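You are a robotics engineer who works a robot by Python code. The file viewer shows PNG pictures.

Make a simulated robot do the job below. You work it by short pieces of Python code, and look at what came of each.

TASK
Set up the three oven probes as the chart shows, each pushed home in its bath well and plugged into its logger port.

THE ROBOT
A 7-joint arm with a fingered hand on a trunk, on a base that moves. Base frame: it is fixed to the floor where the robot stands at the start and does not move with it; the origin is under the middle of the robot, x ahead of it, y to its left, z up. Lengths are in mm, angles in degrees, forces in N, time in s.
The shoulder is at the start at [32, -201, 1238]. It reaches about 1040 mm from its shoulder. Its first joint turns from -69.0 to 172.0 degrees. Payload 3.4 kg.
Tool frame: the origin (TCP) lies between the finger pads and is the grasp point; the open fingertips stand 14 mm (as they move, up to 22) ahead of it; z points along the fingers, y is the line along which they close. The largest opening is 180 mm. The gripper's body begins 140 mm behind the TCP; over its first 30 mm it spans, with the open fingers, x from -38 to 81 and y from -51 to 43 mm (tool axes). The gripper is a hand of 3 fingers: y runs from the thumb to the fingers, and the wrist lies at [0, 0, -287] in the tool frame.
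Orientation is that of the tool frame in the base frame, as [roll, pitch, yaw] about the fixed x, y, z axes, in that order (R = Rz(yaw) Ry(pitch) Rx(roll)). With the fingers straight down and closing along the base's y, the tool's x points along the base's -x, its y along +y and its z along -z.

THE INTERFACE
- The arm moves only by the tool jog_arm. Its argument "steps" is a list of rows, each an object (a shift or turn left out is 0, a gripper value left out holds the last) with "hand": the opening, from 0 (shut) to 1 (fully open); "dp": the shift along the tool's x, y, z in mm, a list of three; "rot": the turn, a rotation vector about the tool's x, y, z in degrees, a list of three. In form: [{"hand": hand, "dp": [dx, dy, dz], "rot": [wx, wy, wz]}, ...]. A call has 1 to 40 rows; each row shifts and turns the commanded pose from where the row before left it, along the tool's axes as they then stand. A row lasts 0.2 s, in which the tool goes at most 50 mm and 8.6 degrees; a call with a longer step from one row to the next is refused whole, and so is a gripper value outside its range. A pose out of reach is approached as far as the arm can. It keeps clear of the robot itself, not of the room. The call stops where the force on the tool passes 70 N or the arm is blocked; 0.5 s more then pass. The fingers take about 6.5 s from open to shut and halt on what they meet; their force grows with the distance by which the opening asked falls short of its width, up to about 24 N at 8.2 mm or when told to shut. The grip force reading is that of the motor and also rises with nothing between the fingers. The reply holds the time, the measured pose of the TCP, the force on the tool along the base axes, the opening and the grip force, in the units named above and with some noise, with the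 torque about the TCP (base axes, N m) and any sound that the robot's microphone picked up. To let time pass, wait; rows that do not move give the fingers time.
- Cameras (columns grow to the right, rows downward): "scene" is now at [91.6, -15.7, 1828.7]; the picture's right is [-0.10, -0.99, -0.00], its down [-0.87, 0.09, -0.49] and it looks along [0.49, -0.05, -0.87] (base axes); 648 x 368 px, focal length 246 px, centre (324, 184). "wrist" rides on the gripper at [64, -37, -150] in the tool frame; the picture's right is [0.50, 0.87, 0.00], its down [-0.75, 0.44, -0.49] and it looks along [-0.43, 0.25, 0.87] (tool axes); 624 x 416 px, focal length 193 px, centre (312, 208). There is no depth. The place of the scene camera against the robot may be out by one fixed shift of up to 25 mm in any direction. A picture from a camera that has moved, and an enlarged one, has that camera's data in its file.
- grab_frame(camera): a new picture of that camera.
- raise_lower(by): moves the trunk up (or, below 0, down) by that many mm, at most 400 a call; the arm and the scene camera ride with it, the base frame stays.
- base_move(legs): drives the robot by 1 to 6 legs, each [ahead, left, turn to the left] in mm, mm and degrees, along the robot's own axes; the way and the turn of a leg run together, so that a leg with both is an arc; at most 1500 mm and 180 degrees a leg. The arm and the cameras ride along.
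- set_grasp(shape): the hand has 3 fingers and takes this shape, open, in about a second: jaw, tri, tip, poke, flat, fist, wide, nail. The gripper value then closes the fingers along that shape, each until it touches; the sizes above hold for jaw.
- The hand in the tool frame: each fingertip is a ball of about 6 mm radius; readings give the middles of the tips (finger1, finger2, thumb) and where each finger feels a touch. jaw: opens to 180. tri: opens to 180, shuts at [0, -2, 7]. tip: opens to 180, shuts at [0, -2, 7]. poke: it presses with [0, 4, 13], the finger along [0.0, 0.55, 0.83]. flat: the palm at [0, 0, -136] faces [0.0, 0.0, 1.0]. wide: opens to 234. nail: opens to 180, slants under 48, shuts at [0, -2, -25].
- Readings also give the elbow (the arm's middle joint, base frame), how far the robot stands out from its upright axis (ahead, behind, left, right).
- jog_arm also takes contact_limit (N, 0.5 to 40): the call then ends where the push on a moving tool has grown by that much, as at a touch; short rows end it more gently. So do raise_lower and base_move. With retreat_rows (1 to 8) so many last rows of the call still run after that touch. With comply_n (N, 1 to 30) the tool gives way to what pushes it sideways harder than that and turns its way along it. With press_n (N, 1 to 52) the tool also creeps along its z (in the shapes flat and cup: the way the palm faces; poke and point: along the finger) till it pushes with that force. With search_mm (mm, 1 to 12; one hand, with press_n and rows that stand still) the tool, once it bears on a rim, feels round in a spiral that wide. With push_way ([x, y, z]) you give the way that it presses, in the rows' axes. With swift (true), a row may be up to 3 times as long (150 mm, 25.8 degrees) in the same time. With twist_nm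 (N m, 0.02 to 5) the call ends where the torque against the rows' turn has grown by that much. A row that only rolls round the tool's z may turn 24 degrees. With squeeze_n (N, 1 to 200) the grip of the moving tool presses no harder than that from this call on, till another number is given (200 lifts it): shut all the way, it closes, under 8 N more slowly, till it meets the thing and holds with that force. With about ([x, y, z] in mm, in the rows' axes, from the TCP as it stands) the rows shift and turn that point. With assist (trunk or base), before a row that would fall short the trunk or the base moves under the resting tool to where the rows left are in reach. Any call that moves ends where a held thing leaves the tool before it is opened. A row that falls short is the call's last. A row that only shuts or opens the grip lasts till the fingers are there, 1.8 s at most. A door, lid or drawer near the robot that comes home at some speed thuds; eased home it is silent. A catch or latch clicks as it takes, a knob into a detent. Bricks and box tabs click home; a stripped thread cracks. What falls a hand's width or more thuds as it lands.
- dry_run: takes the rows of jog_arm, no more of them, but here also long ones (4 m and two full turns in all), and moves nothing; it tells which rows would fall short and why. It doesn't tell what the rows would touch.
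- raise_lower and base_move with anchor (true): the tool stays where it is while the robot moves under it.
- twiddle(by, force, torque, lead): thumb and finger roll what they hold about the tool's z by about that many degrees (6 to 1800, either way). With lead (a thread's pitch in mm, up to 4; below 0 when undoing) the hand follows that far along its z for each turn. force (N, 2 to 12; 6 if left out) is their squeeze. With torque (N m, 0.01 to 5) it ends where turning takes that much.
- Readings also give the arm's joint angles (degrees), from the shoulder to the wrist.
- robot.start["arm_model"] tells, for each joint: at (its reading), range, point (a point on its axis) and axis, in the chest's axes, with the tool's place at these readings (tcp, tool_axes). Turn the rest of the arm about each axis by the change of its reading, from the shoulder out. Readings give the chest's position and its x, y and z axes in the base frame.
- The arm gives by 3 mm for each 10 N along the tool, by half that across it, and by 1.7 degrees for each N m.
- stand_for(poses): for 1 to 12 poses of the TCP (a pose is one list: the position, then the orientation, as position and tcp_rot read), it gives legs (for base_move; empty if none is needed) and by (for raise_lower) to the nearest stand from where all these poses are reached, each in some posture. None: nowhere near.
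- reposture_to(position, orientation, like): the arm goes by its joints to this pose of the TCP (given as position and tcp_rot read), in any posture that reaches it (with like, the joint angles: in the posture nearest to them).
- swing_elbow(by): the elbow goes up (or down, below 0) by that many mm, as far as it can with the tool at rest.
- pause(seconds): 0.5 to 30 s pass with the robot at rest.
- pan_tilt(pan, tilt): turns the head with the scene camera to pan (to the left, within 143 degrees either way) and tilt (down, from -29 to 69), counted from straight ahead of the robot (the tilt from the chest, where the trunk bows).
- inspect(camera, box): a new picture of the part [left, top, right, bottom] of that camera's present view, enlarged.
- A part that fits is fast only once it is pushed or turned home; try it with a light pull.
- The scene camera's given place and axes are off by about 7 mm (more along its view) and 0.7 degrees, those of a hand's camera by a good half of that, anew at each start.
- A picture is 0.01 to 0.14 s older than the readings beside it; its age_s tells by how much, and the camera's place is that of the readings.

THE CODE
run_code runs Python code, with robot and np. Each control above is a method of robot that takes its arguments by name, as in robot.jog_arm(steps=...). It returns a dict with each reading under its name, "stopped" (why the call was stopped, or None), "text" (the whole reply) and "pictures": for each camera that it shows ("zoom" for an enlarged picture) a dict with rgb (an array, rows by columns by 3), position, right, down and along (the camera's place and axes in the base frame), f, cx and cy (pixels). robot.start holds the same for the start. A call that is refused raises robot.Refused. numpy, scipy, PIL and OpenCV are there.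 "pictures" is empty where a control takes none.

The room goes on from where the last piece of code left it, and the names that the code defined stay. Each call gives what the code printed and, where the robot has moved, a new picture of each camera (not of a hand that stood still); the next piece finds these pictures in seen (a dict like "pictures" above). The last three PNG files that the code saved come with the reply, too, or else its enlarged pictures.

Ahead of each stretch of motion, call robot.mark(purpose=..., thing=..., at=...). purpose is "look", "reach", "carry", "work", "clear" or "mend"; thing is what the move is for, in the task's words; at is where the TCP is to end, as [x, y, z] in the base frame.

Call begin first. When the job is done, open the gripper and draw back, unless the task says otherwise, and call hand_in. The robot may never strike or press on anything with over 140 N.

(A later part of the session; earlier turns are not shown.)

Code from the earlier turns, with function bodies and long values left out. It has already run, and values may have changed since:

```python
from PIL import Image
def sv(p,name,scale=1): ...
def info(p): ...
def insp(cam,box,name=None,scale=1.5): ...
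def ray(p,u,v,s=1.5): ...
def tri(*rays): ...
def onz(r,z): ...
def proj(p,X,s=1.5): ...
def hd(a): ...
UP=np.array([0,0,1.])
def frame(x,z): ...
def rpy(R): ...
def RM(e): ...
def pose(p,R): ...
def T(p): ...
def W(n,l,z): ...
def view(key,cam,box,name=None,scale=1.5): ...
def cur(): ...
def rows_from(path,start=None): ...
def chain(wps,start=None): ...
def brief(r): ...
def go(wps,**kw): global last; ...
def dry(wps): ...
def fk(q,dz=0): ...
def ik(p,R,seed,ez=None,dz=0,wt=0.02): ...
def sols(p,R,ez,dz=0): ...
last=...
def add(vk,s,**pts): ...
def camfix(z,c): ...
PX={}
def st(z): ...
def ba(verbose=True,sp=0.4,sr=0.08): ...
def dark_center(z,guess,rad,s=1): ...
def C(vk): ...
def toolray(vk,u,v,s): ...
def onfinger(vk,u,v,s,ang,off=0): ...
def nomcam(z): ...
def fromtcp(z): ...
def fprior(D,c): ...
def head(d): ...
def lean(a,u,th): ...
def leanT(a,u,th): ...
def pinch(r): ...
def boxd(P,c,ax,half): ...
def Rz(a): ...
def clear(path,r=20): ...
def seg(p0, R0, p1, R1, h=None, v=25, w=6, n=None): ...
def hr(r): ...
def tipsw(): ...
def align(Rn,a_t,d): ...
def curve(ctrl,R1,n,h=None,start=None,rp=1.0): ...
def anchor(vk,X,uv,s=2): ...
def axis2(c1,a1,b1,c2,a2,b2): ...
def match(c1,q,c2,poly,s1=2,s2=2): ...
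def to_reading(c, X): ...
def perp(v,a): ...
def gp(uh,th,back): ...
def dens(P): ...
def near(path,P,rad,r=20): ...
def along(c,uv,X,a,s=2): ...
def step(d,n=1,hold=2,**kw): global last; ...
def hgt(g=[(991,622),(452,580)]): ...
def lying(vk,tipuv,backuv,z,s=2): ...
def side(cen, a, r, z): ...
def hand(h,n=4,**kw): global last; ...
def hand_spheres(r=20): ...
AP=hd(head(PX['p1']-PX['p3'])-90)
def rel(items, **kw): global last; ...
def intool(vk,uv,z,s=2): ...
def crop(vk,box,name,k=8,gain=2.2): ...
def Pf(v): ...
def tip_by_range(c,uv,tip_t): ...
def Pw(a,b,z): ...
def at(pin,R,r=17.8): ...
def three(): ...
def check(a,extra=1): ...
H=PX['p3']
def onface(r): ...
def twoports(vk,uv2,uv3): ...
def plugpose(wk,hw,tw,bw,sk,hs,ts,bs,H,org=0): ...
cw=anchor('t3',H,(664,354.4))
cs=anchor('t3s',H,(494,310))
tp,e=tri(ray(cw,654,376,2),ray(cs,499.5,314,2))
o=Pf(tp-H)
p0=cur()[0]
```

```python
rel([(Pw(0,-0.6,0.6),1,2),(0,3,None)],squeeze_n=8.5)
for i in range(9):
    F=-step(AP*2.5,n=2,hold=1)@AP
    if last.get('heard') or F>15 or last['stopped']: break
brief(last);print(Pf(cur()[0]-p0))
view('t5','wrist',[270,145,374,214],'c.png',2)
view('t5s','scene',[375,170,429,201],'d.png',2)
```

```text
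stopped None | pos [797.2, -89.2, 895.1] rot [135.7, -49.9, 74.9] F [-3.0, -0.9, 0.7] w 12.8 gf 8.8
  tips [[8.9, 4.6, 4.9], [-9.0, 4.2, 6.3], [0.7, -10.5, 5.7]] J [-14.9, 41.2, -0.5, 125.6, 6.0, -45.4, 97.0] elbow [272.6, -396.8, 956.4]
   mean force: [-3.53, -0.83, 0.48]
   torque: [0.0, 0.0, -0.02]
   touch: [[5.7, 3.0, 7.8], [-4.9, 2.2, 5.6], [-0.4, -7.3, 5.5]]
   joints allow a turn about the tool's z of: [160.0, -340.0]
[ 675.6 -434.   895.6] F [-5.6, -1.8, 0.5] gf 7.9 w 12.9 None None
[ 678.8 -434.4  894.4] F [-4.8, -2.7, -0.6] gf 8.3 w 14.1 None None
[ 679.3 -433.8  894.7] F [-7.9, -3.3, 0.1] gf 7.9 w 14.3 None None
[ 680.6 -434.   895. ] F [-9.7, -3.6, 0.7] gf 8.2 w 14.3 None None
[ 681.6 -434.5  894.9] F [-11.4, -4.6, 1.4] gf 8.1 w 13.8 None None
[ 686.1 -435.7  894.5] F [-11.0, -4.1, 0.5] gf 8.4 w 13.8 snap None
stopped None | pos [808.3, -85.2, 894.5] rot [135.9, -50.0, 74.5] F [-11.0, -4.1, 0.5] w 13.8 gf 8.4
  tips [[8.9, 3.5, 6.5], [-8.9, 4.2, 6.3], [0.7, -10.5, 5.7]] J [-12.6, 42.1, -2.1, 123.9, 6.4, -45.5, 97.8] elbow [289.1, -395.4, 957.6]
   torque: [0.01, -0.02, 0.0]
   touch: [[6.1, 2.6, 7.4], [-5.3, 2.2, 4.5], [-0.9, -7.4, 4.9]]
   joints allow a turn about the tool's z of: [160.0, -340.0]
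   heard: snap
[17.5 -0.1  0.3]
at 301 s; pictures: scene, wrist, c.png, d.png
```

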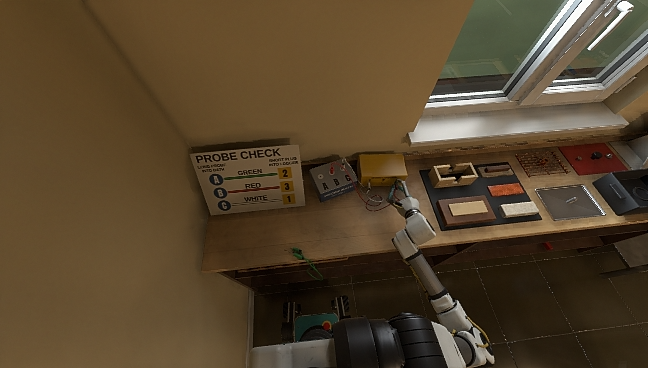

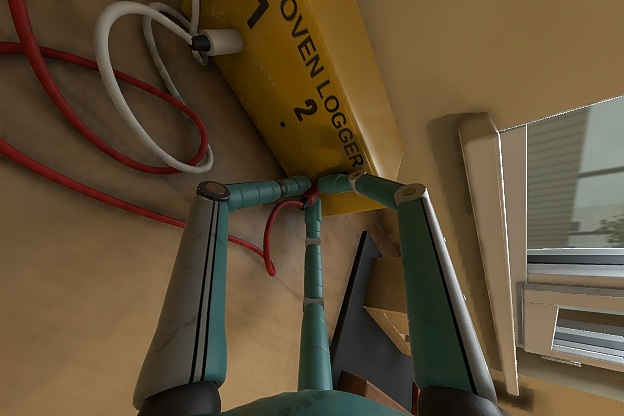

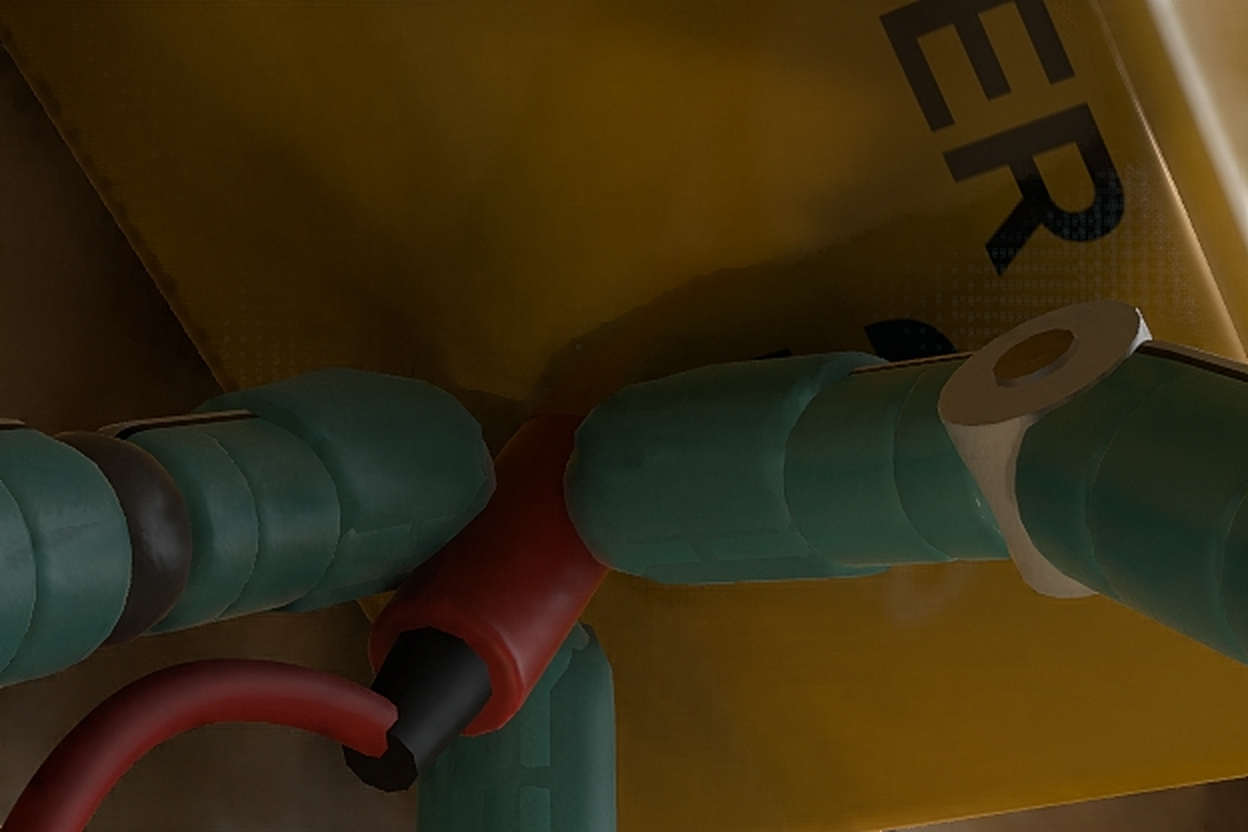

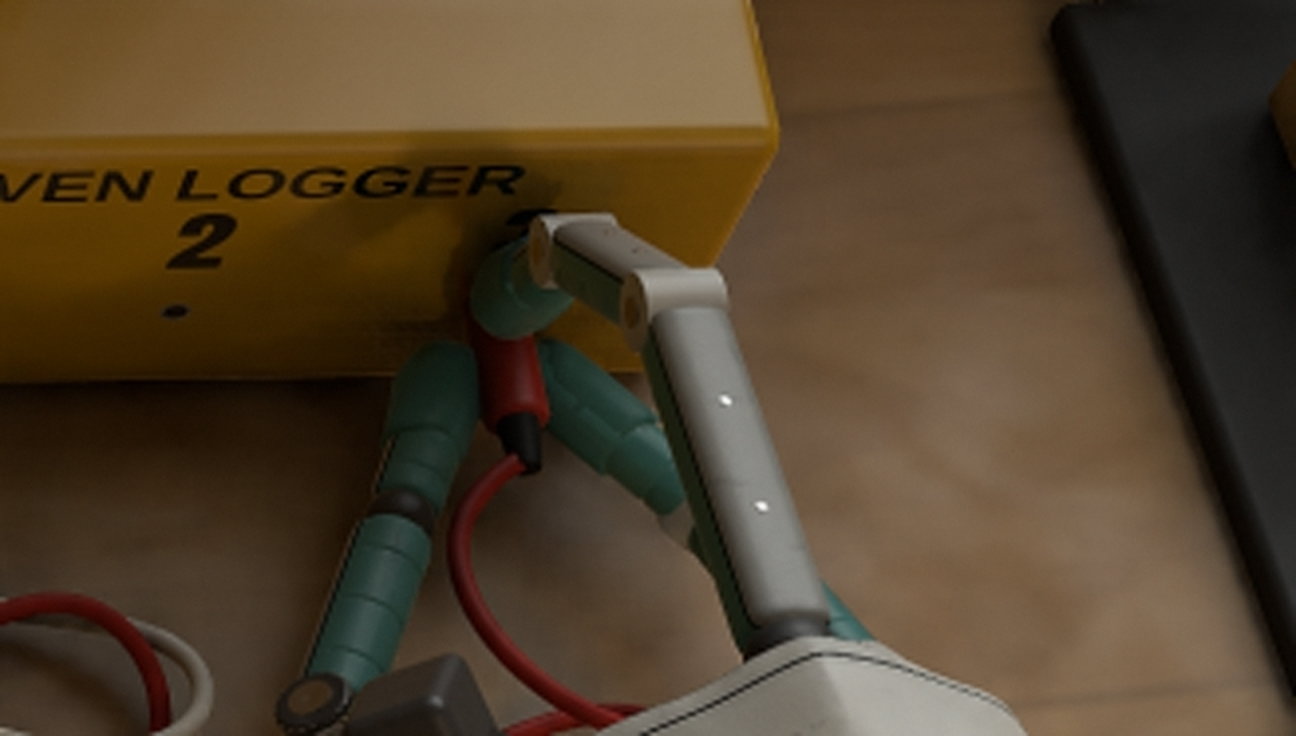

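```python
step(AP*2,n=2,hold=2)
ok=check(AP);print(ok);brief(last)
view('t5','wrist',[270,145,374,214],'c.png',2)
view('t5s','scene',[375,170,429,201],'d.png',2)
```

```text
[ 687.5 -434.9  894.5] F [-12.25, -5.46, -1.22] gf 8.3 w 14.0 None None
[ 687.5 -435.5  894.3] F [-11.56, -5.8, -1.06] gf 8.3 w 14.1 None None
[ 686.2 -434.6  894.4] F [-2.8, -2.0, -1.88] gf 8.3 w 14.7 None None
[ 684.6 -435.6  894. ] F [1.04, -0.58, -2.61] gf 8.1 w 14.4 None None
[ 685.1 -434.3  894.1] F [3.38, 0.01, -3.4] gf 8.4 w 13.5 None None
pull 3.152084288130807
True
stopped None | pos [806.8, -84.4, 894.1] rot [135.4, -49.9, 74.9] F [4.7, -0.3, -2.8] w 13.5 gf 8.4
  tips [[10.2, 5.2, 7.1], [-8.7, 4.8, 5.7], [0.1, -10.2, 6.2]] J [-13.2, 41.7, -1.7, 124.3, 5.8, -45.3, 97.6] elbow [283.7, -393.7, 956.0]
   mean force: [3.38, 0.01, -3.4]
   torque: [0.05, -0.05, 0.01]
   touch: [[5.8, 3.9, 7.7], [-5.9, 2.3, 5.0], [-0.7, -6.0, 5.1]]
   joints allow a turn about the tool's z of: [160.0, -340.0]
at 306 s; pictures: scene, wrist, c.png, d.png
```

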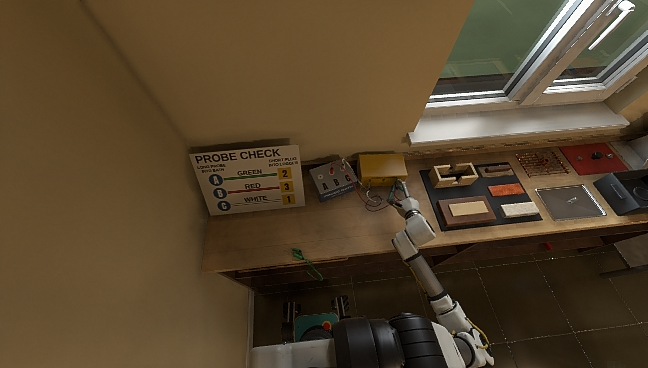

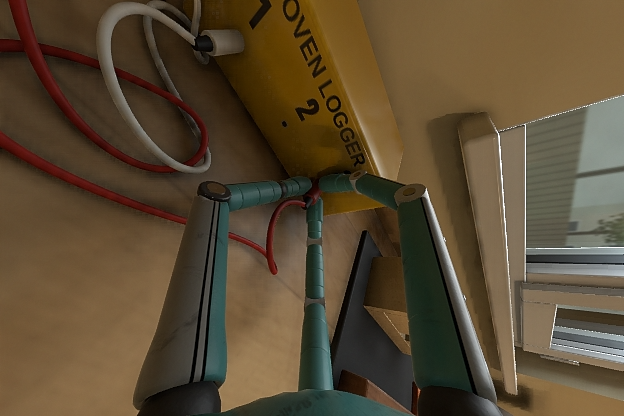

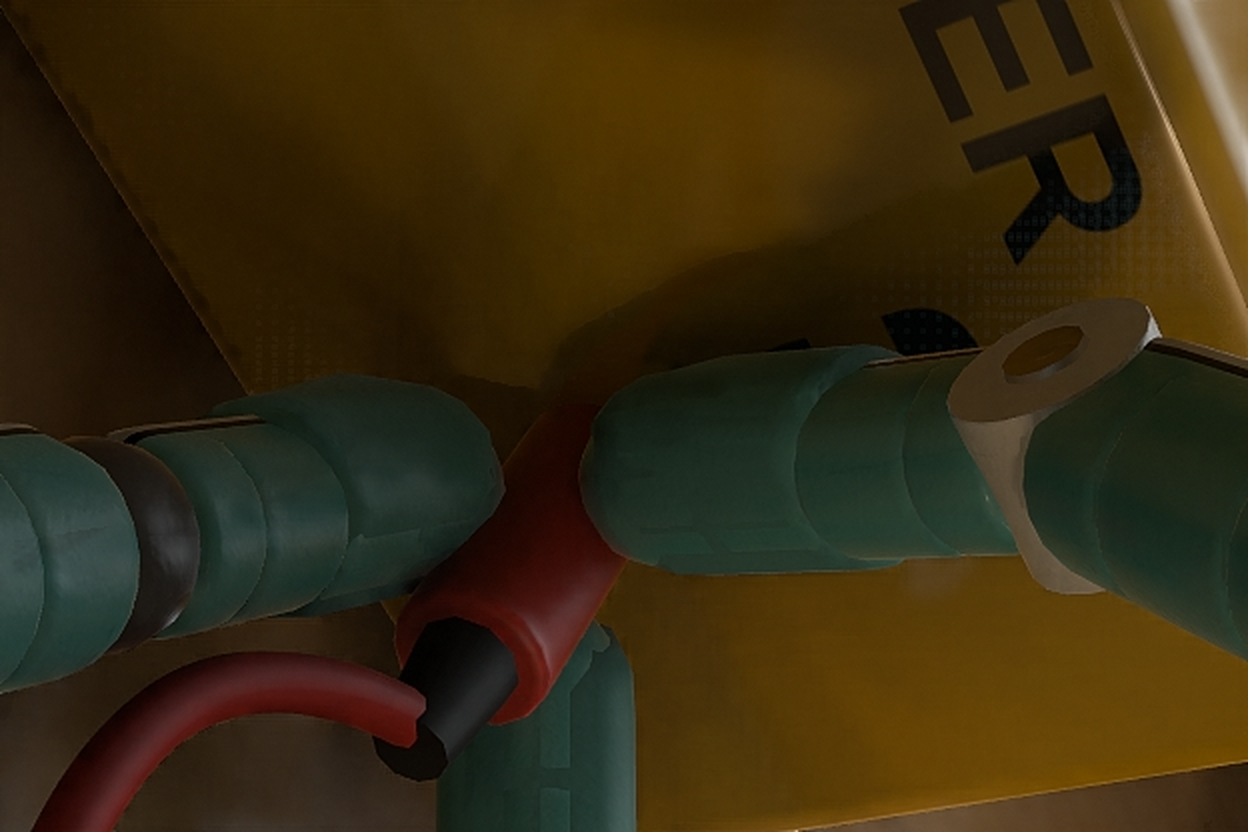

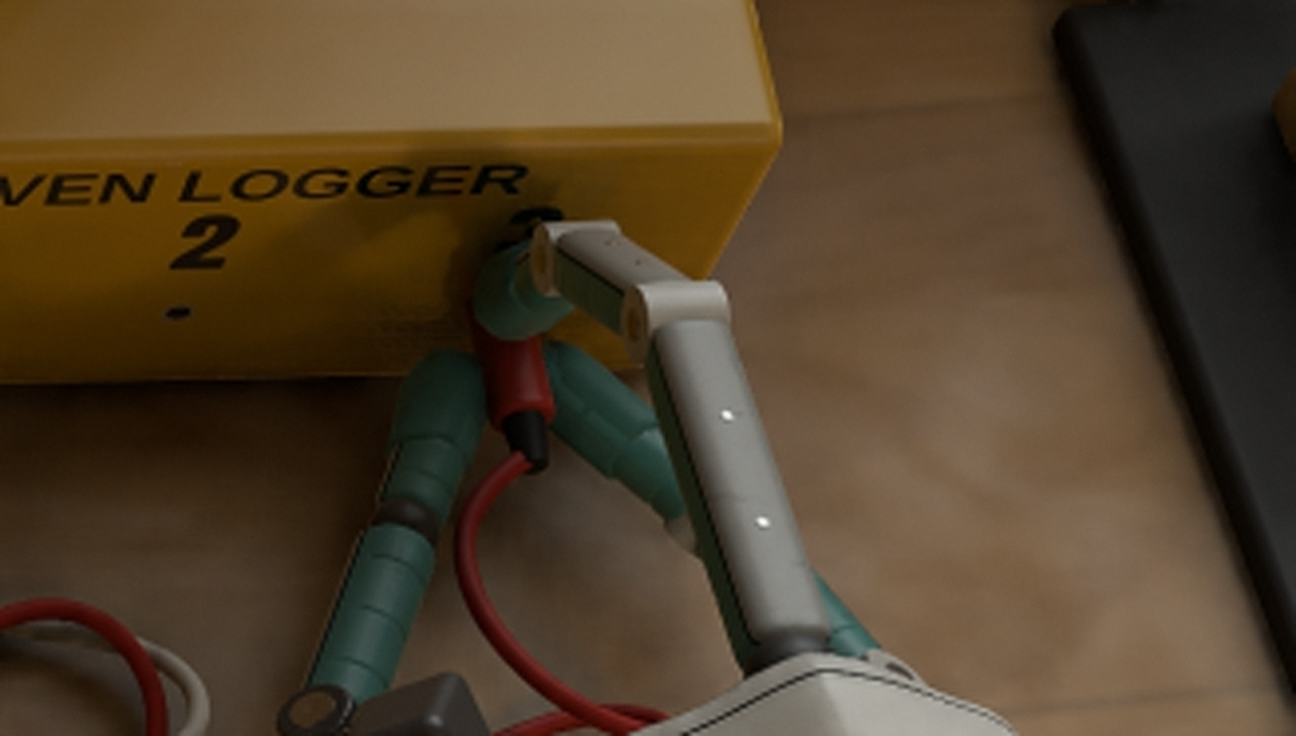

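```python
F=step(Pw(-0.2,-0.5,-1.2),n=1,hold=4);print(Pf(F))
view('t6s','scene',[375,170,429,201],'d.png',2)
view('g0s','scene',[275,235,356,290],'e.png',2)
```

```text
[ 685.  -434.5  893.8] F [2.84, -0.02, -1.4] gf 9.1 w 13.4 None None
[ 2.6 -1.1 -1.4]
at 307 s; pictures: scene, wrist, d.png, e.png
```

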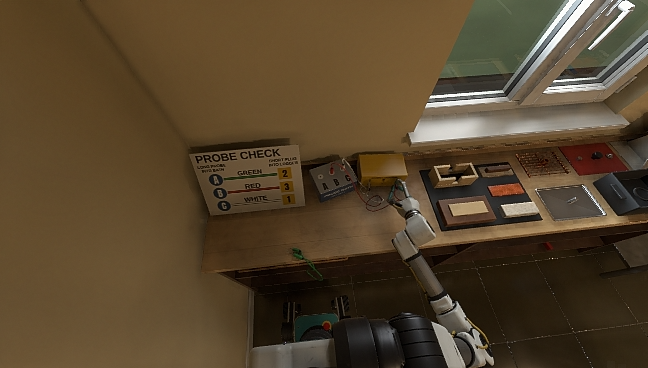

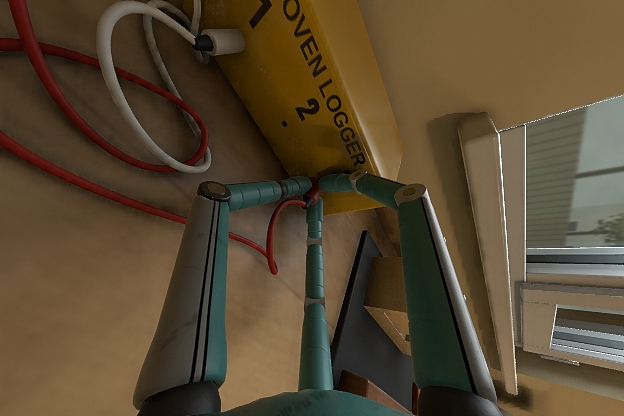

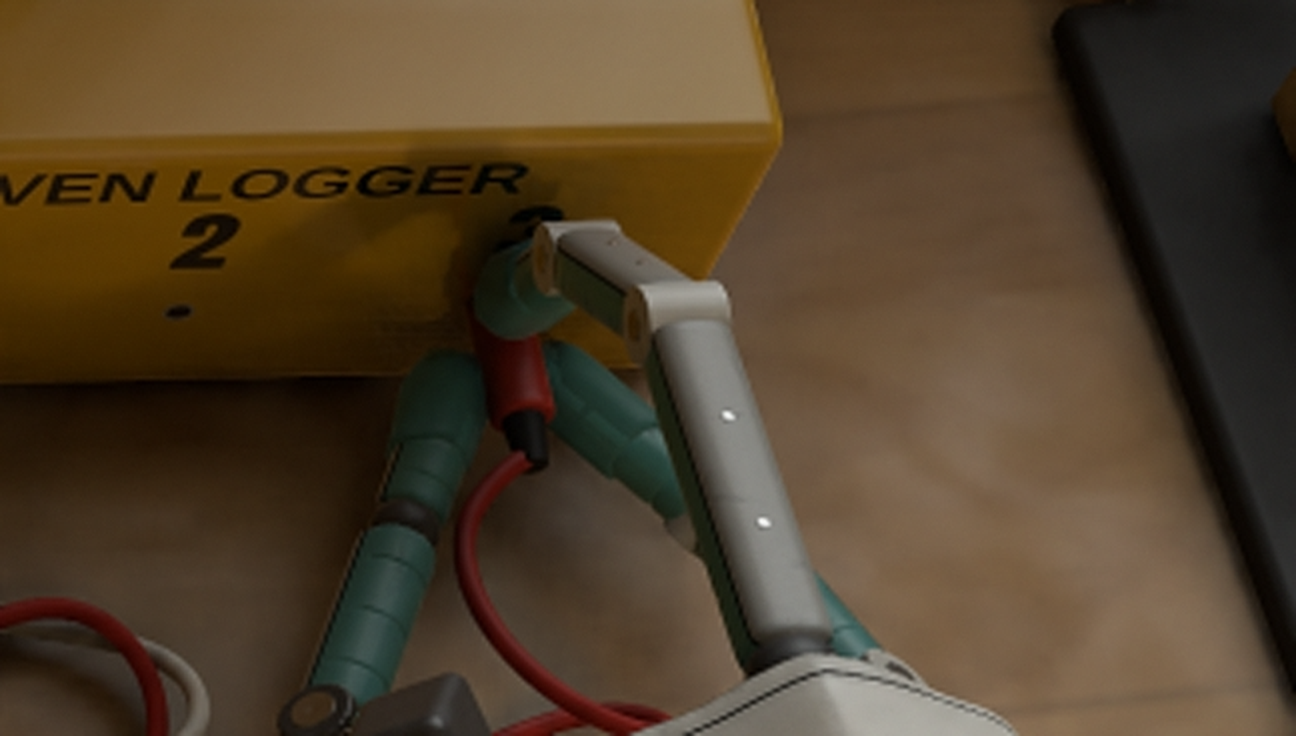

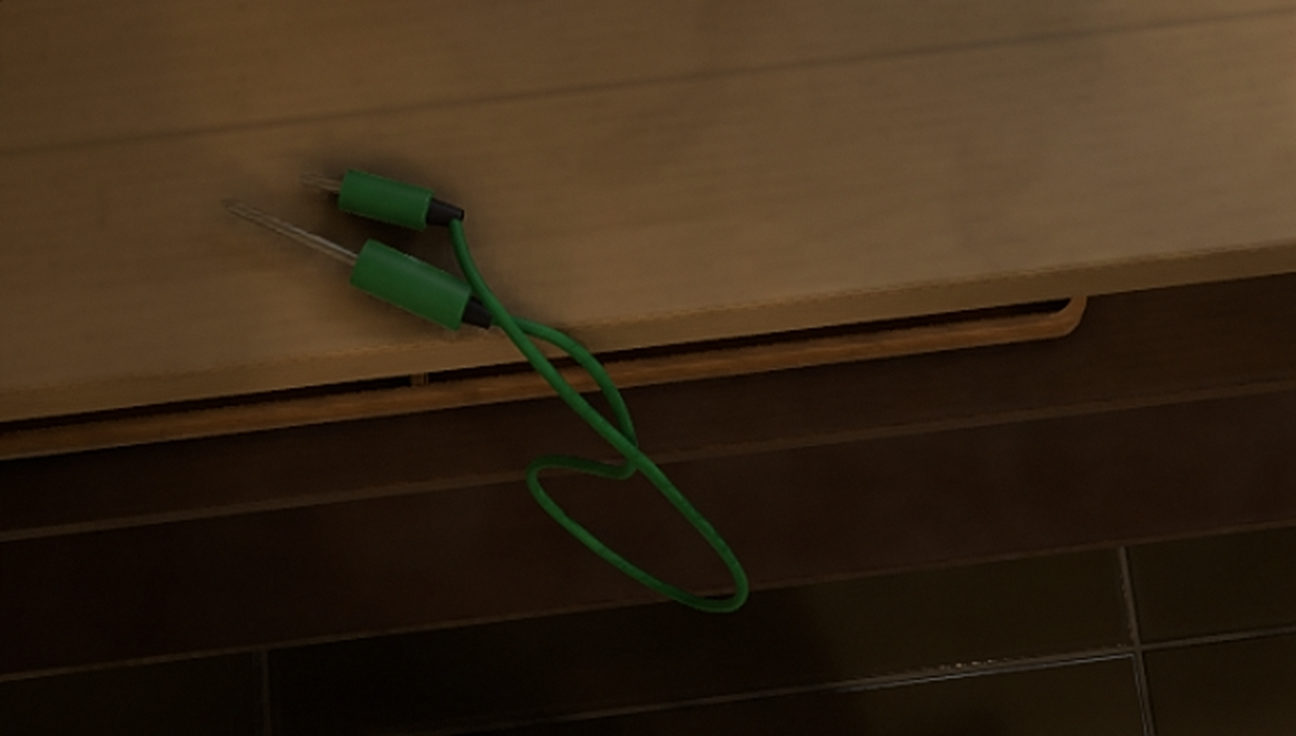

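```python
cs=C('g0s')
gt=onz(ray(cs,225,205,2),868);gb=onz(ray(cs,463,310,2),866);ga=(gt-gb);ga[2]=0;ga/=np.linalg.norm(ga);print(T(gt),T(gb),head(ga))
lying('g0s',(300,178),(428,209),865.5)
for uv in [(456,235),(468,270),(485,300),(510,330),(550,375),(590,415),(640,460)]: print(uv,T(onz(ray(cs,*uv,2),872)))
print('edge',[T(onz(ray(cs,*uv,2),859)) for uv in [(100,385),(700,305),(1200,250)]])
p,R=cur()
gl=side(onz(ray(cs,555,380,2),872),hd(52),11,872)
relw=[dict(p=p+Pw(-3,0,10),R=R),dict(p=p+Pw(-19,0,50),R=R)]
wps=curve([W(600,-330,1000),gl['p']+UP*110,gl['p']+UP*60],gl['R'],20,start=(relw[-1]['p'],R))
print(clear(chain(relw+wps),r=18));dry(relw+wps+[gl,dict(p=gl['p']+W(70,-170,20),R=Rz(-20)@gl['R']),at(gb+ga*11+UP*30,leanT(ga,UP,57)),at(gb+ga*11,leanT(ga,UP,57))])
```

```text
[462.7  69.9 868. ] [425.4   2.6 866. ] 87.36621997058562
g0s tip [469.   48.  865.5] back [455.8  11.  865.5] len 39.3 head 96.7
(456, 235) [445.6   2.9 872. ]
(468, 270) [435.2   0.1 872. ]
(485, 300) [426.1  -4.2 872. ]
(510, 330) [416.9 -10.7 872. ]
(550, 375) [403.1 -21.1 872. ]
(590, 415) [390.9 -31.5 872. ]
(640, 460) [377.2 -44.5 872. ]
edge [array([417.3, 108.2, 859. ]), array([421. , -65.8, 859. ]), array([ 420.9, -213.7,  859. ])]
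{'table': (26.5, 0, 30), 'bath': (105.9, 8, 0), 'logger': (-3.7, 0, 0), 'wall': (126.5, 0, 0), 'chart': (157.7, 12, 0)}
would fall short: row 13, 14, 15, 16, 17, 18, 19, 20, 21, 22, 23, 24, 25, 26, 27, 28, 29, 30, 31, 32, 33, 34, 35, 36, 37, 38 (row 13: joint 2, 4 at its end (1 is at the shoulder); short by 39.0 mm and 5.0 degrees; another posture of the arm reaches the last pose; with assist the robot looks for a place from which the rows are in reach)
fingertips at the last pose, as now bent (base frame): [[379.0, 213.0, 885.0], [388.0, 203.0, 872.0], [371.0, 204.0, 872.0]]
at 307 s; pictures: scene, wrist
```

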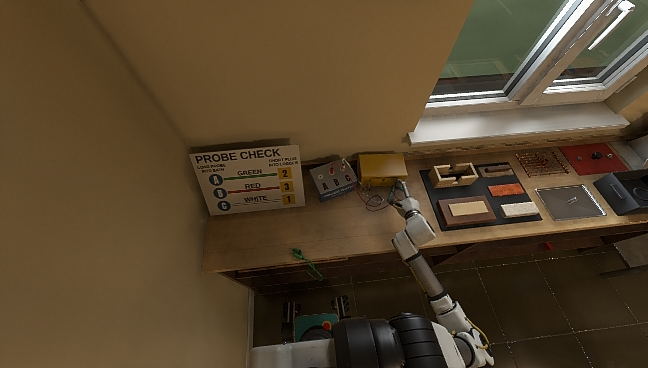

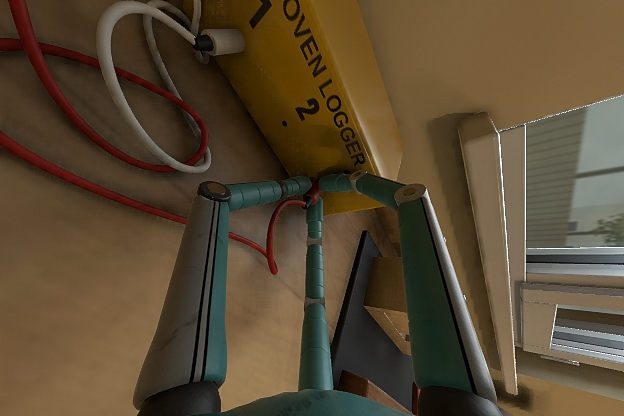

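```python
am=robot.start['arm_model'];print(am)
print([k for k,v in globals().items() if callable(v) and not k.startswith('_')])
def pose(w): return [*map(float,w['p']),*map(float,rpy(w['R']))]
gp=at(gb+ga*11,leanT(ga,UP,57))
for w in (gl,gp): print(robot.stand_for(poses=[pose(w)])['text'])
```

```text
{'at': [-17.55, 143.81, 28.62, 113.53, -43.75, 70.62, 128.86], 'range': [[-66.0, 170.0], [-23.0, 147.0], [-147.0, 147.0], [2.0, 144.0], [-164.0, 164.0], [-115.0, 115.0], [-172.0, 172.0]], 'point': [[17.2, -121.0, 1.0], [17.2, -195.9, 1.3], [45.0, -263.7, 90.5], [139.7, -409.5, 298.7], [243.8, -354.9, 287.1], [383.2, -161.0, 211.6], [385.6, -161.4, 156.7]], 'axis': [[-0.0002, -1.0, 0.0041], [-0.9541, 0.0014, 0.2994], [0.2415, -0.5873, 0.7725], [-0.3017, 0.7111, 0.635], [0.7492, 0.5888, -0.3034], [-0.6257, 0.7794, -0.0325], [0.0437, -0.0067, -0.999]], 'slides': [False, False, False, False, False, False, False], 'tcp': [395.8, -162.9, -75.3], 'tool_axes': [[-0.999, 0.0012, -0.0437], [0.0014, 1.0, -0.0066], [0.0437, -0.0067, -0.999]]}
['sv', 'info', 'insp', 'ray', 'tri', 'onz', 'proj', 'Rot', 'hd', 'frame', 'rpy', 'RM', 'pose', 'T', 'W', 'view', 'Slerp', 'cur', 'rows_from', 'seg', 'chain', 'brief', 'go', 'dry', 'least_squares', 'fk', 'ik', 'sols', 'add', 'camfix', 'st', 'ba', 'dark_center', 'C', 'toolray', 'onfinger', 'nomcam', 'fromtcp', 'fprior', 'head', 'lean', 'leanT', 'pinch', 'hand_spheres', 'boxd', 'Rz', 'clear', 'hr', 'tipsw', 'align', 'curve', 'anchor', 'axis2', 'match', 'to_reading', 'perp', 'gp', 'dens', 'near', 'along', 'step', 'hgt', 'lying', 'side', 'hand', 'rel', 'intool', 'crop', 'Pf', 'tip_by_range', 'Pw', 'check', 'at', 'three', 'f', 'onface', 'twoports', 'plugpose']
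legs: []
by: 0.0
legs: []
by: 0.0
at 307 s; pictures: scene, wrist
```

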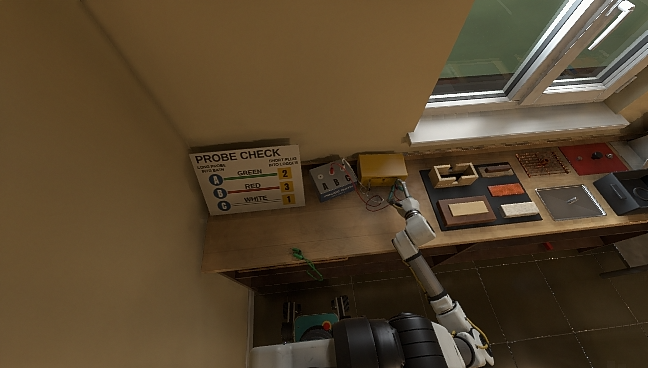

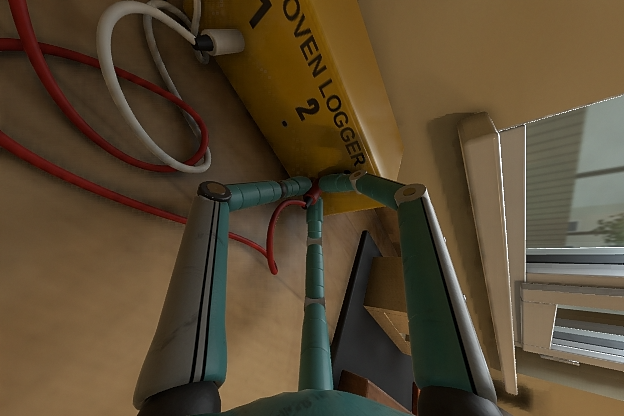

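```python
gP=at(gb+ga*11,leanT(ga,UP,57))
for nm,w in (('lead',gl),('lead+60',dict(p=gl['p']+UP*60,R=gl['R'])),('moved',dict(p=gl['p']+W(70,-170,20),R=Rz(-20)@gl['R'])),('probe',gP),('probe+30',dict(p=gP['p']+UP*30,R=gP['R']))):
    for dz in (0,100):
      for ez in (1100,1220):
        for q,el in sols(w['p'],w['R'],ez+dz,dz): print(nm,dz,ez,np.round(q),el)
```

```text
lead 0 1100 [  68.   25.  -79.  124. -108.  102.  -82.] [ 456.6 -366.2 1100.1]
lead 0 1220 [  90.   25. -100.  123.  -98.   82.  -77.] [ 486.7 -361.9 1220. ]
lead 100 1100 [  69.   26.  -95.  118. -115.   87.  -83.] [ 454.4 -371.5 1200. ]
lead 100 1100 [  70.   28. -106.  137.   57.  -87.  117.] [ 449.1 -382.7 1200. ]
lead 100 1220 [  91.   19. -118.  117. -105.   66.  -74.] [ 498.1 -326.8 1320. ]
lead 100 1220 [  92.   21. -126.  138.   61.  -67.  127.] [ 494.  -340.7 1319.9]
lead+60 0 1100 [  68.   22.  -68.  125. -103.  112.  -81.] [ 463.9 -347.7 1100.1]
lead+60 0 1220 [ 89.  26. -89. 124. -93.  91. -77.] [ 485.  -366.4 1220. ]
lead+60 100 1100 [  68.   26.  -85.  122. -111.   96.  -83.] [ 454.1 -372.  1200. ]
lead+60 100 1100 [ 69.  28. -95. 142.  65. -96. 117.] [ 448.6 -383.8 1200. ]
lead+60 100 1220 [  90.   23. -107.  121. -101.   76.  -76.] [ 490.2 -352.3 1320. ]
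lead+60 100 1220 [  91.   25. -114.  142.   70.  -76.  124.] [ 485.3 -365.7 1320. ]
moved 0 1100 [  55.   51.  -55.  124. -106.  105.  -93.] [ 343.2 -512.1 1100. ]
moved 0 1220 [ 88.  56. -94. 123. -96.  85. -88.] [ 364.5 -528.9 1220. ]
moved 100 1100 [  56.   54.  -72.  119. -114.   90.  -94.] [ 333.2 -519.5 1200. ]
moved 100 1100 [ 56.  55. -82. 139.  60. -90. 106.] [ 322.8 -526.5 1200. ]
moved 100 1220 [  90.   51. -113.  118. -103.   69.  -86.] [ 386.7 -510.  1320. ]
moved 100 1220 [  91.   53. -121.  139.   64.  -70.  115.] [ 376.1 -519.5 1319.9]
probe 0 1100 [  53.   62. -114.  143.  -22.  -35.  126.] [ 277.4 -551.8 1099.9]
probe 0 1100 [  49.   62.  -82.  142. -153.   35.  -87.] [ 278.2 -551.3 1099.9]
probe 100 1100 [  64.   52. -132.  124.  -52.  -32.  162.] [ 338.7 -515.4 1199.8]
probe+30 100 1100 [  60.   56. -127.  130.  -43.  -31.  150.] [ 315.6 -531.  1199.8]
probe+30 100 1220 [  93.   31. -146.  142.  151.   53.  -14.] [ 463.5 -412.3 1319.9]
at 307 s; pictures: none, as the robot has not moved
```

```python
sh=hd(25.7)*115
Rb=leanT(-UP,hd(230),57)
for nm,w in (('lead',gl),('lead+60',dict(p=gl['p']+UP*60,R=gl['R'])),('moved',dict(p=gl['p']+W(70,-170,20),R=Rz(-20)@gl['R'])),('probe',gP),('probe+30',dict(p=gP['p']+UP*30,R=gP['R'])),('A',at(PX['A']+UP*80,Rb)),('A2',at(PX['A']+UP*30,leanT(-UP,hd(195),68))),('p2',at(PX['p2']-AP*30,leanT(AP,UP,62)))):
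      for ez in (1050,1200):
        for q,el in sols(w['p']+sh,w['R'],ez): print(nm,ez,np.round(q),el-[115,0,0])
```

```text
lead 1050 [  58.   22.  -60.  107. -117.  111. -105.] [ 322.3 -350.2 1050.1]
lead 1050 [  59.   24.  -70.  127.   67. -111.   97.] [ 317.8 -360.7 1050. ]
lead 1200 [ 86.  27. -94. 106. -97.  85. -97.] [ 364.9 -374.7 1200. ]
lead 1200 [ 86.  29. -97. 128.  80. -85. 104.] [ 359.9 -386.  1200. ]
lead+60 1200 [ 85.  27. -84. 107. -95.  95. -97.] [ 364.6 -375.3 1200. ]
lead+60 1200 [ 85.  29. -86. 129.  86. -95. 104.] [ 359.6 -386.7 1200. ]
moved 1050 [  51.   38.  -40.  104. -119.  115. -111.] [ 262.1 -448.1 1050.2]
moved 1050 [  50.   40.  -50.  124.   68. -114.   92.] [ 254.3 -456.5 1050. ]
moved 1200 [  83.   48.  -86.  102.  -96.   88. -103.] [ 284.4 -495.5 1200. ]
moved 1200 [ 83.  50. -89. 124.  82. -88.  98.] [ 275.8 -503.9 1199.9]
probe 1050 [ 38.  56. -79. 135.  19. -33.  91.] [ 155.1 -528.7 1050.1]
probe 1050 [  38.   55.  -61.  122. -121.   33. -124.] [ 163.1 -524.7 1050. ]
probe 1200 [  88.   51. -135.  125.  -34.  -21.  163.] [ 263.3 -515.3 1199.9]
probe 1200 [  85.   53. -112.  127. -153.   21.  -70.] [ 262.6 -515.9 1199.8]
probe+30 1050 [ 37.  56. -74. 139.  25. -38.  88.] [ 154.3 -529.1 1050.1]
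probe+30 1050 [  37.   54.  -56.  124. -119.   37. -123.] [ 163.1 -524.7 1050. ]
probe+30 1200 [  87.   55. -130.  131.  -20.  -22.  148.] [ 247.9 -528.1 1199.9]
probe+30 1200 [  85.   55. -107.  127. -140.   22.  -82.] [ 249.9 -526.5 1199.8]
A 1050 [  57.   15.  -18.   83. -147.   98.   58.] [ 333.4 -317.8 1050.1]
A 1050 [  57.   18.  -37.   97.   39.  -97. -100.] [ 329.9 -328.8 1050. ]
A 1200 [  83.   35.  -69.   79. -110.   72.   78.] [ 338.7 -426.  1200. ]
A 1200 [ 84.  37. -79. 100.  64. -72. -80.] [ 332.7 -435.5 1199.9]
A2 1050 [  58.    3.  -37.   80.   19. -110.  -74.] [ 346.  -227.2 1050. ]
A2 1200 [  84.   21.  -71.   66. -121.   88.  112.] [ 377.  -341.7 1200. ]
A2 1200 [ 85.  23. -83.  87.  62. -88. -46.] [ 373.4 -352.4 1199.9]
p2 1050 [  24.   58.  -27.  107. -160.   48.  -72.] [ 116.2 -544.4 1050.1]
p2 1050 [ 26.  59. -50. 110.  -4. -48. 136.] [ 114.6 -544.8 1050. ]
at 307 s; pictures: none, as the robot has not moved
```

```python
robot.mark(purpose='clear',thing='red plug in port 3',at=(cur()[0]+Pw(-22,0,55)).tolist())
rel([(AP*0.5,1,25),(-AP*2,2,None),(Pw(-4,0,12),2,None),(Pw(-16,0,45),3,None)],squeeze_n=2.7)
view('r9','scene',[325,170,433,231],'a.png',2)
robot.mark(purpose='reach',thing='green plug lead, to uncover the green probe',at=gl['p'].tolist())
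last=robot.base_move(legs=[[-120,0,0]]);print(last['text'])
```

```text
stopped None | pos [786.1, -92.6, 951.2] rot [135.7, -50.0, 74.7] F [-0.7, -0.3, 0.9] w 25.2 gf 0.1
  tips [[17.1, 10.1, 7.4], [-16.1, 9.1, 7.2], [0.0, -17.3, 7.3]] J [-16.1, 46.5, 3.3, 133.0, 10.1, -51.9, 99.8] elbow [286.9, -420.0, 980.5]
   torque: [-0.02, 0.0, 0.03]
   joints allow a turn about the tool's z of: [160.0, -330.0]
clock: 311.2
position: [678.9, -145.8, 951.3]
tcp_rot: [135.6, -49.9, 74.7]
contact_force: [0.3, 0.6, 0.4]
torque: [-0.01, 0.01, -0.05]
grip_width: 25.2
grip_force: 0.0
shape: jaw
fingertips: [[17.1, 10.1, 7.4], [-16.1, 9.1, 7.2], [0.0, -17.3, 7.3]]
joint angles: [-16.0, 46.5, 3.2, 133.0, 10.1, -51.9, 99.8]
elbow: [181.9, -472.7, 984.2]
trunk travel left (down, up): [-348.0, 194.0]
robot x, y, heading: [-8.1, -29.8, 25.7]
stands out: [594.0, 277.0, 263.0, 572.0]
chest position: [5.5, -29.5, 1241.1]
chest axes: [[0.9002, 0.4337, -0.039], [-0.4338, 0.901, 0.0051], [0.0374, 0.0123, 0.9992]]
head pan, tilt: [-5.7, 60.3]
at 311 s; pictures: scene, wrist, a.png
```

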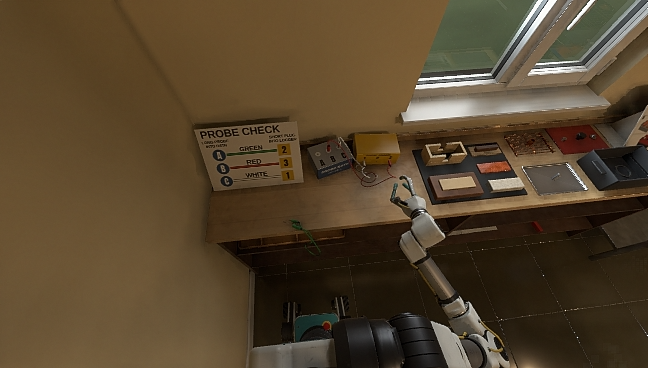

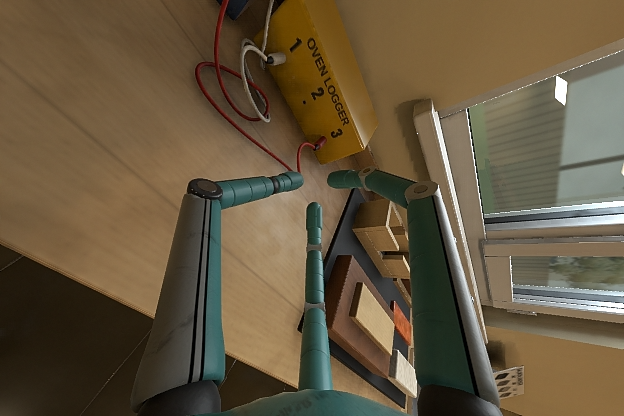

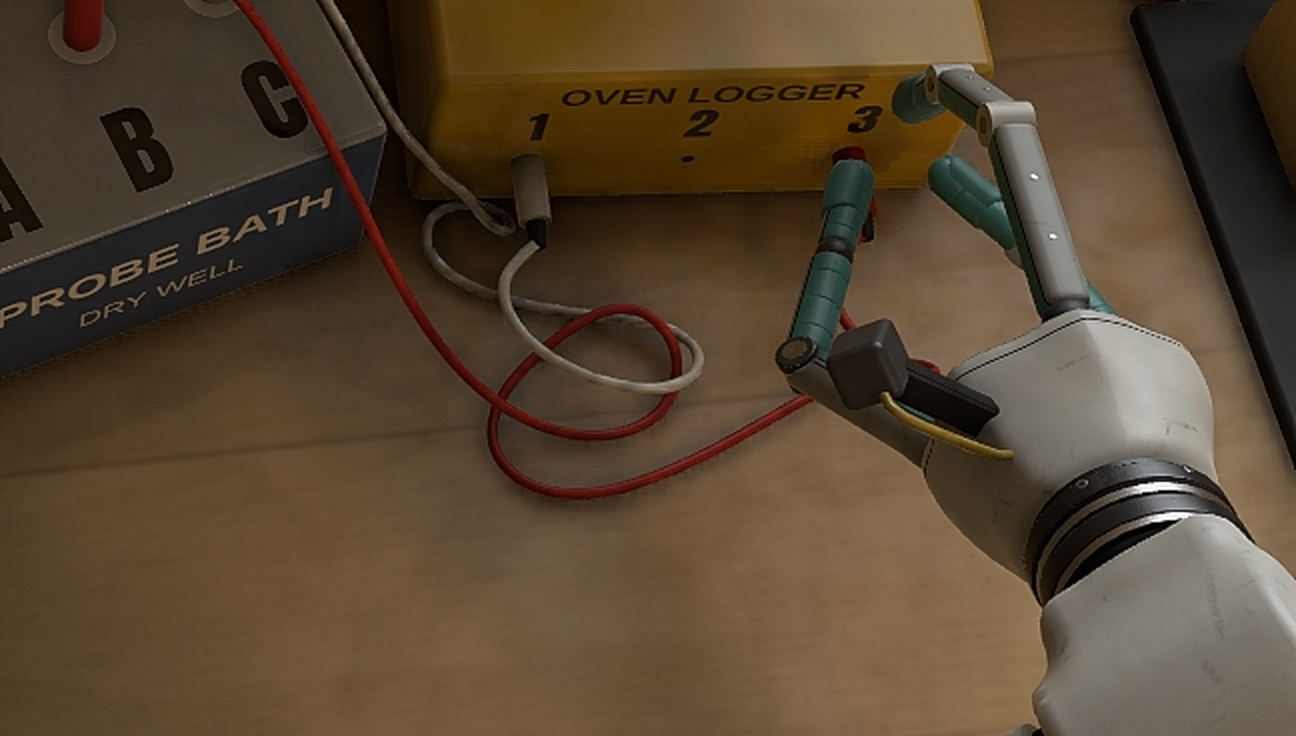

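```python
view('g1s','scene',[272,208,353,263],'a.png',2)
view('r10','scene',[300,125,408,195],'b.png',2)
wps=curve([W(520,-250,975),gl['p']+UP*80,gl['p']+UP*45],gl['R'],18,h=22/180)
print(clear(chain(wps),r=18));dry(wps+[gl,dict(p=gl['p']+W(70,-170,20),R=Rz(-20)@gl['R']),dict(p=gP['p']+UP*30,R=gP['R']),gP])
```

```text
{'table': (51.0, 17, 0), 'bath': (167.2, 4, 0), 'logger': (139.9, 0, 0), 'wall': (267.3, 0, 0), 'chart': (176.2, 7, 0)}
would fall short: row 9, 10, 11, 12, 13, 14, 15, 16, 17, 18, 19, 20, 21, 22, 23, 24, 25, 26, 27, 28, 29, 30 (row 9: joint 2, 6 at its end (1 is at the shoulder); short by 25.0 mm and 4.0 degrees; another posture of the arm reaches the last pose; with assist the robot looks for a place from which the rows are in reach)
fingertips at the last pose, as now bent (base frame): [[381.0, 218.0, 889.0], [396.0, 201.0, 864.0], [364.0, 203.0, 865.0]]
at 311 s; pictures: scene, wrist, a.png, b.png
```

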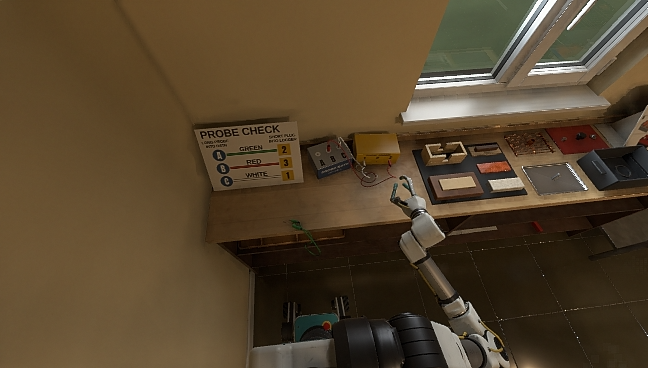

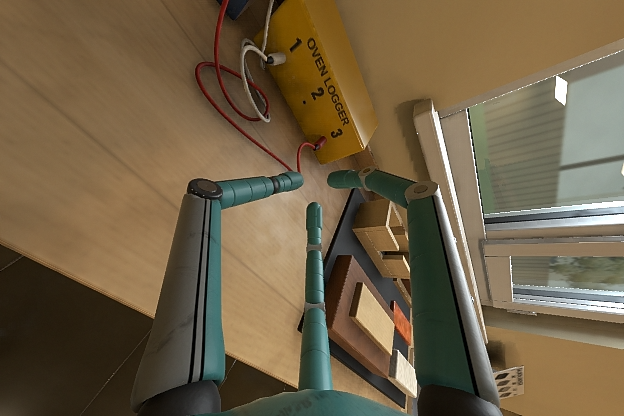

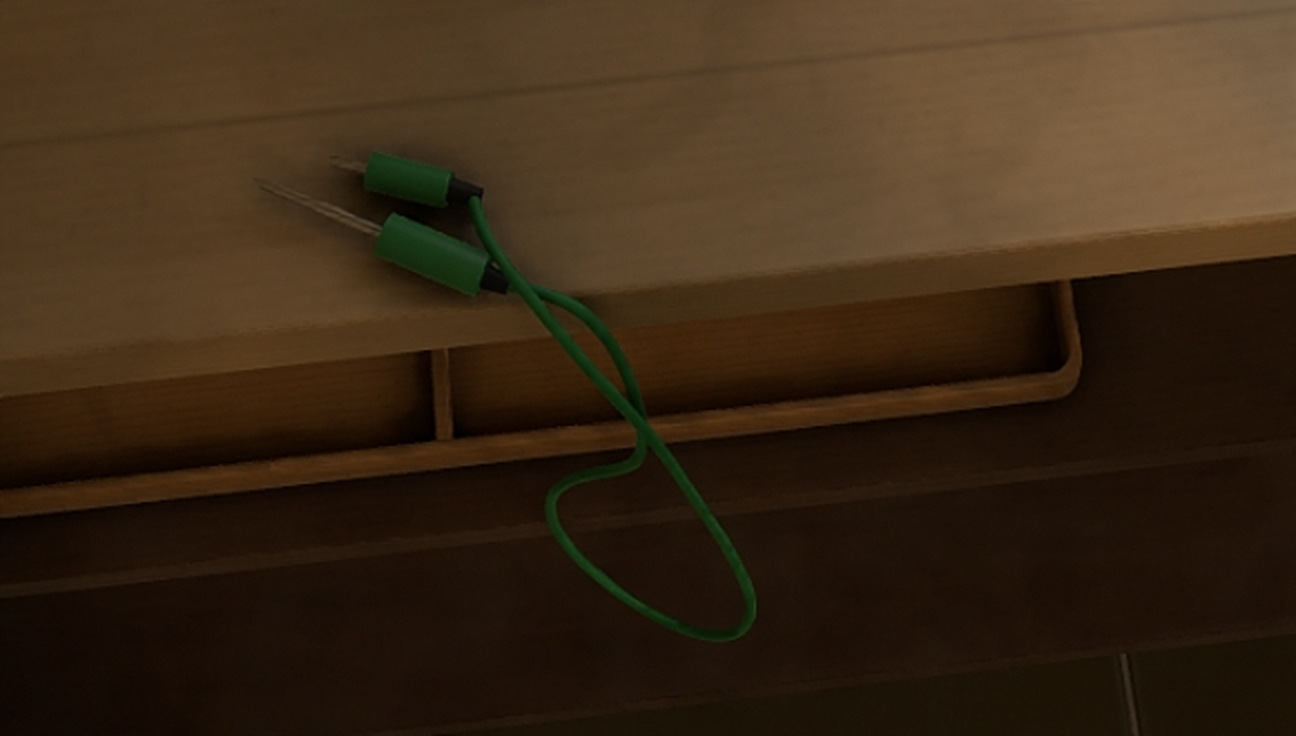

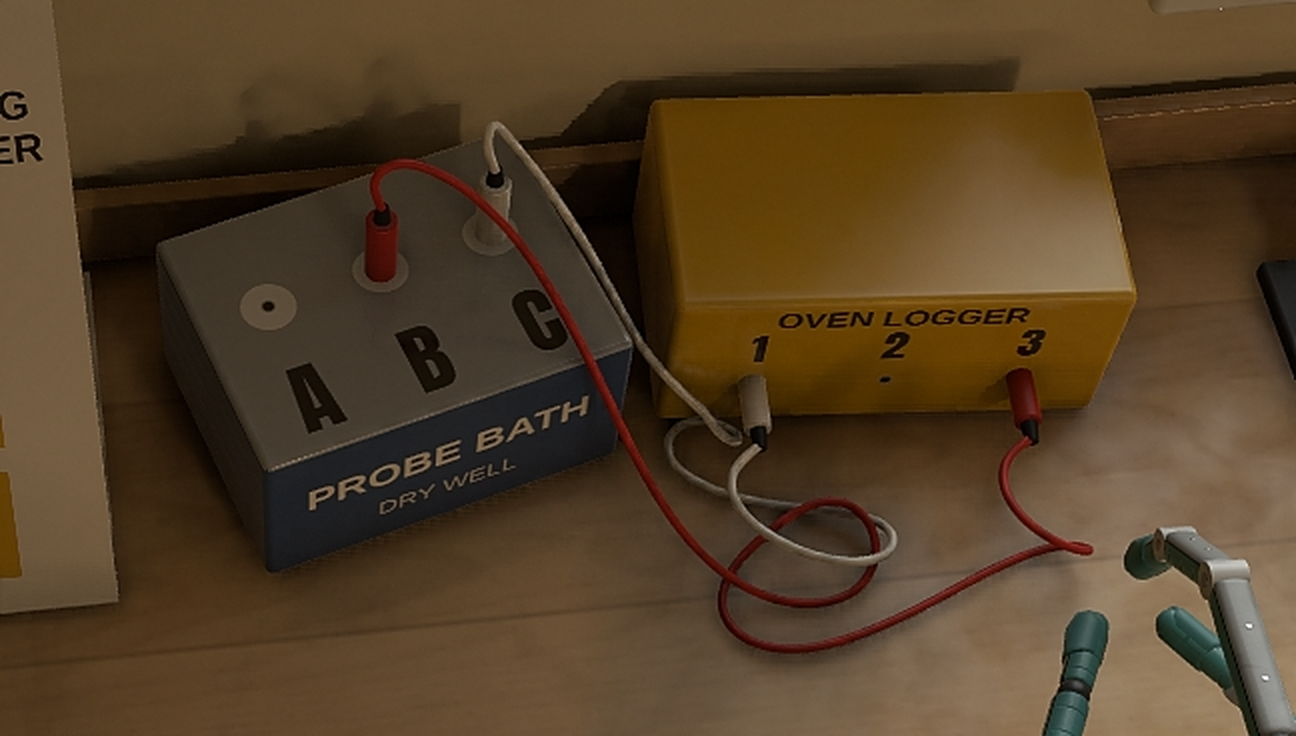

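```python
c0=anchor('g0s',gb,(463,310));c1=anchor('g1s',gb,(482,276));print(T(c1['position']-C('g1s')['position']))
print('plug relief end',[T(x) if i==0 else x for i,x in enumerate(tri(ray(c0,463,214,2),ray(c1,481,194,2)))])
polyA=[(474,200),(480,225),(497,255),(520,285),(545,315),(580,357),(620,403),(660,450),(700,505),(735,560),(752,600),(745,630)]
SA=[]
for q in [(457,235),(468,270),(485,300),(510,330),(530,353),(550,375),(570,396),(590,415),(640,460),(690,510),(730,560)]:
    X,e=match(c0,q,c1,polyA);SA.append(X);print(q,T(X),e)
polyB=[(508,287),(540,293),(570,304),(597,326),(620,360),(635,395),(642,430),(641,452)]
SB=[]
for q in [(525,325),(550,334),(575,350),(597,372),(615,398),(627,425)]:
    X,e=match(c0,q,c1,polyB);SB.append(X);print(q,T(X),e)
for a_,b_ in [((720,606),(722,636)),((530,475),(552,510)),((628,470),(632,466))]: X,e=tri(ray(c0,*a_,2),ray(c1,*b_,2));print(T(X),e)
```

```text
[-0.4  0.8 -0.1]
plug relief end [array([455.3,   1.5, 857.7]), [0.2, 0.2]]
(457, 235) [446.8   2.9 867.5] 0.0
(468, 270) [433.5  -0.2 878.6] 0.1
(485, 300) [424.   -4.5 880.7] 0.1
(510, 330) [416.9 -10.6 871.9] 0.1
(530, 353) [411.8 -15.6 863.5] 0.0
(550, 375) [407.6 -20.6 851.6] 0.1
(570, 396) [402.5 -25.6 844.8] 0.0
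(590, 415) [399.9 -30.7 828.2] 0.1
(640, 460) [394.6 -43.9 781.3] 0.1
(690, 510) [389.3 -58.1 718.9] 0.1
(730, 560) [382.7 -70.2 656.4] 0.0
(525, 325) [421.5 -14.4 856.3] 0.1
(550, 334) [418.6 -21.4 854.5] 0.1
(575, 350) [414.6 -28.1 848.3] 0.1
(597, 372) [410.8 -33.8 834. ] 0.1
(615, 398) [408.  -38.1 809.3] 0.0
(627, 425) [407.6 -40.6 770.2] 0.0
[382.2 -64.6 563.7] [1.7, 1.7]
[430.8  -2.5 587.8] [0.4, 0.4]
[401.3 -37.9 732.1] [1.4, 1.4]
at 311 s; pictures: none, as the robot has not moved
```

```python
gl=side(W(430,-1.5,879),hd(42),11,879)
last=robot.swing_elbow(by=210);brief(last)
wps=curve([W(520,-250,975),gl['p']+UP*70,gl['p']+UP*32],gl['R'],18,h=20/180)
print(clear(chain(wps),r=18));dry(wps+[gl,dict(p=gl['p']+W(70,-170,20),R=Rz(-20)@gl['R']),dict(p=gP['p']+UP*30,R=gP['R']),gP])
```

```text
stopped None | pos [678.6, -146.1, 951.7] rot [135.6, -49.8, 74.7] F [-0.4, -0.1, 0.4] w 24.6 gf 0.1
  tips [[17.1, 10.1, 7.4], [-16.1, 9.1, 7.2], [0.0, -17.3, 7.3]] J [-40.5, 84.9, 5.3, 128.2, -15.6, -40.8, 157.9] elbow [273.9, -542.7, 1195.4]
   torque: [0.03, -0.03, 0.04]
{'table': (45.0, 17, 0), 'bath': (154.7, 8, 3), 'logger': (140.2, 0, 0), 'wall': (267.6, 0, 0), 'chart': (165.5, 7, 0)}
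every row is in reach
fingertips at the last pose, as now bent (base frame): [[381.0, 218.0, 889.0], [396.0, 201.0, 864.0], [365.0, 203.0, 865.0]]
at 313 s; pictures: scene, wrist
```

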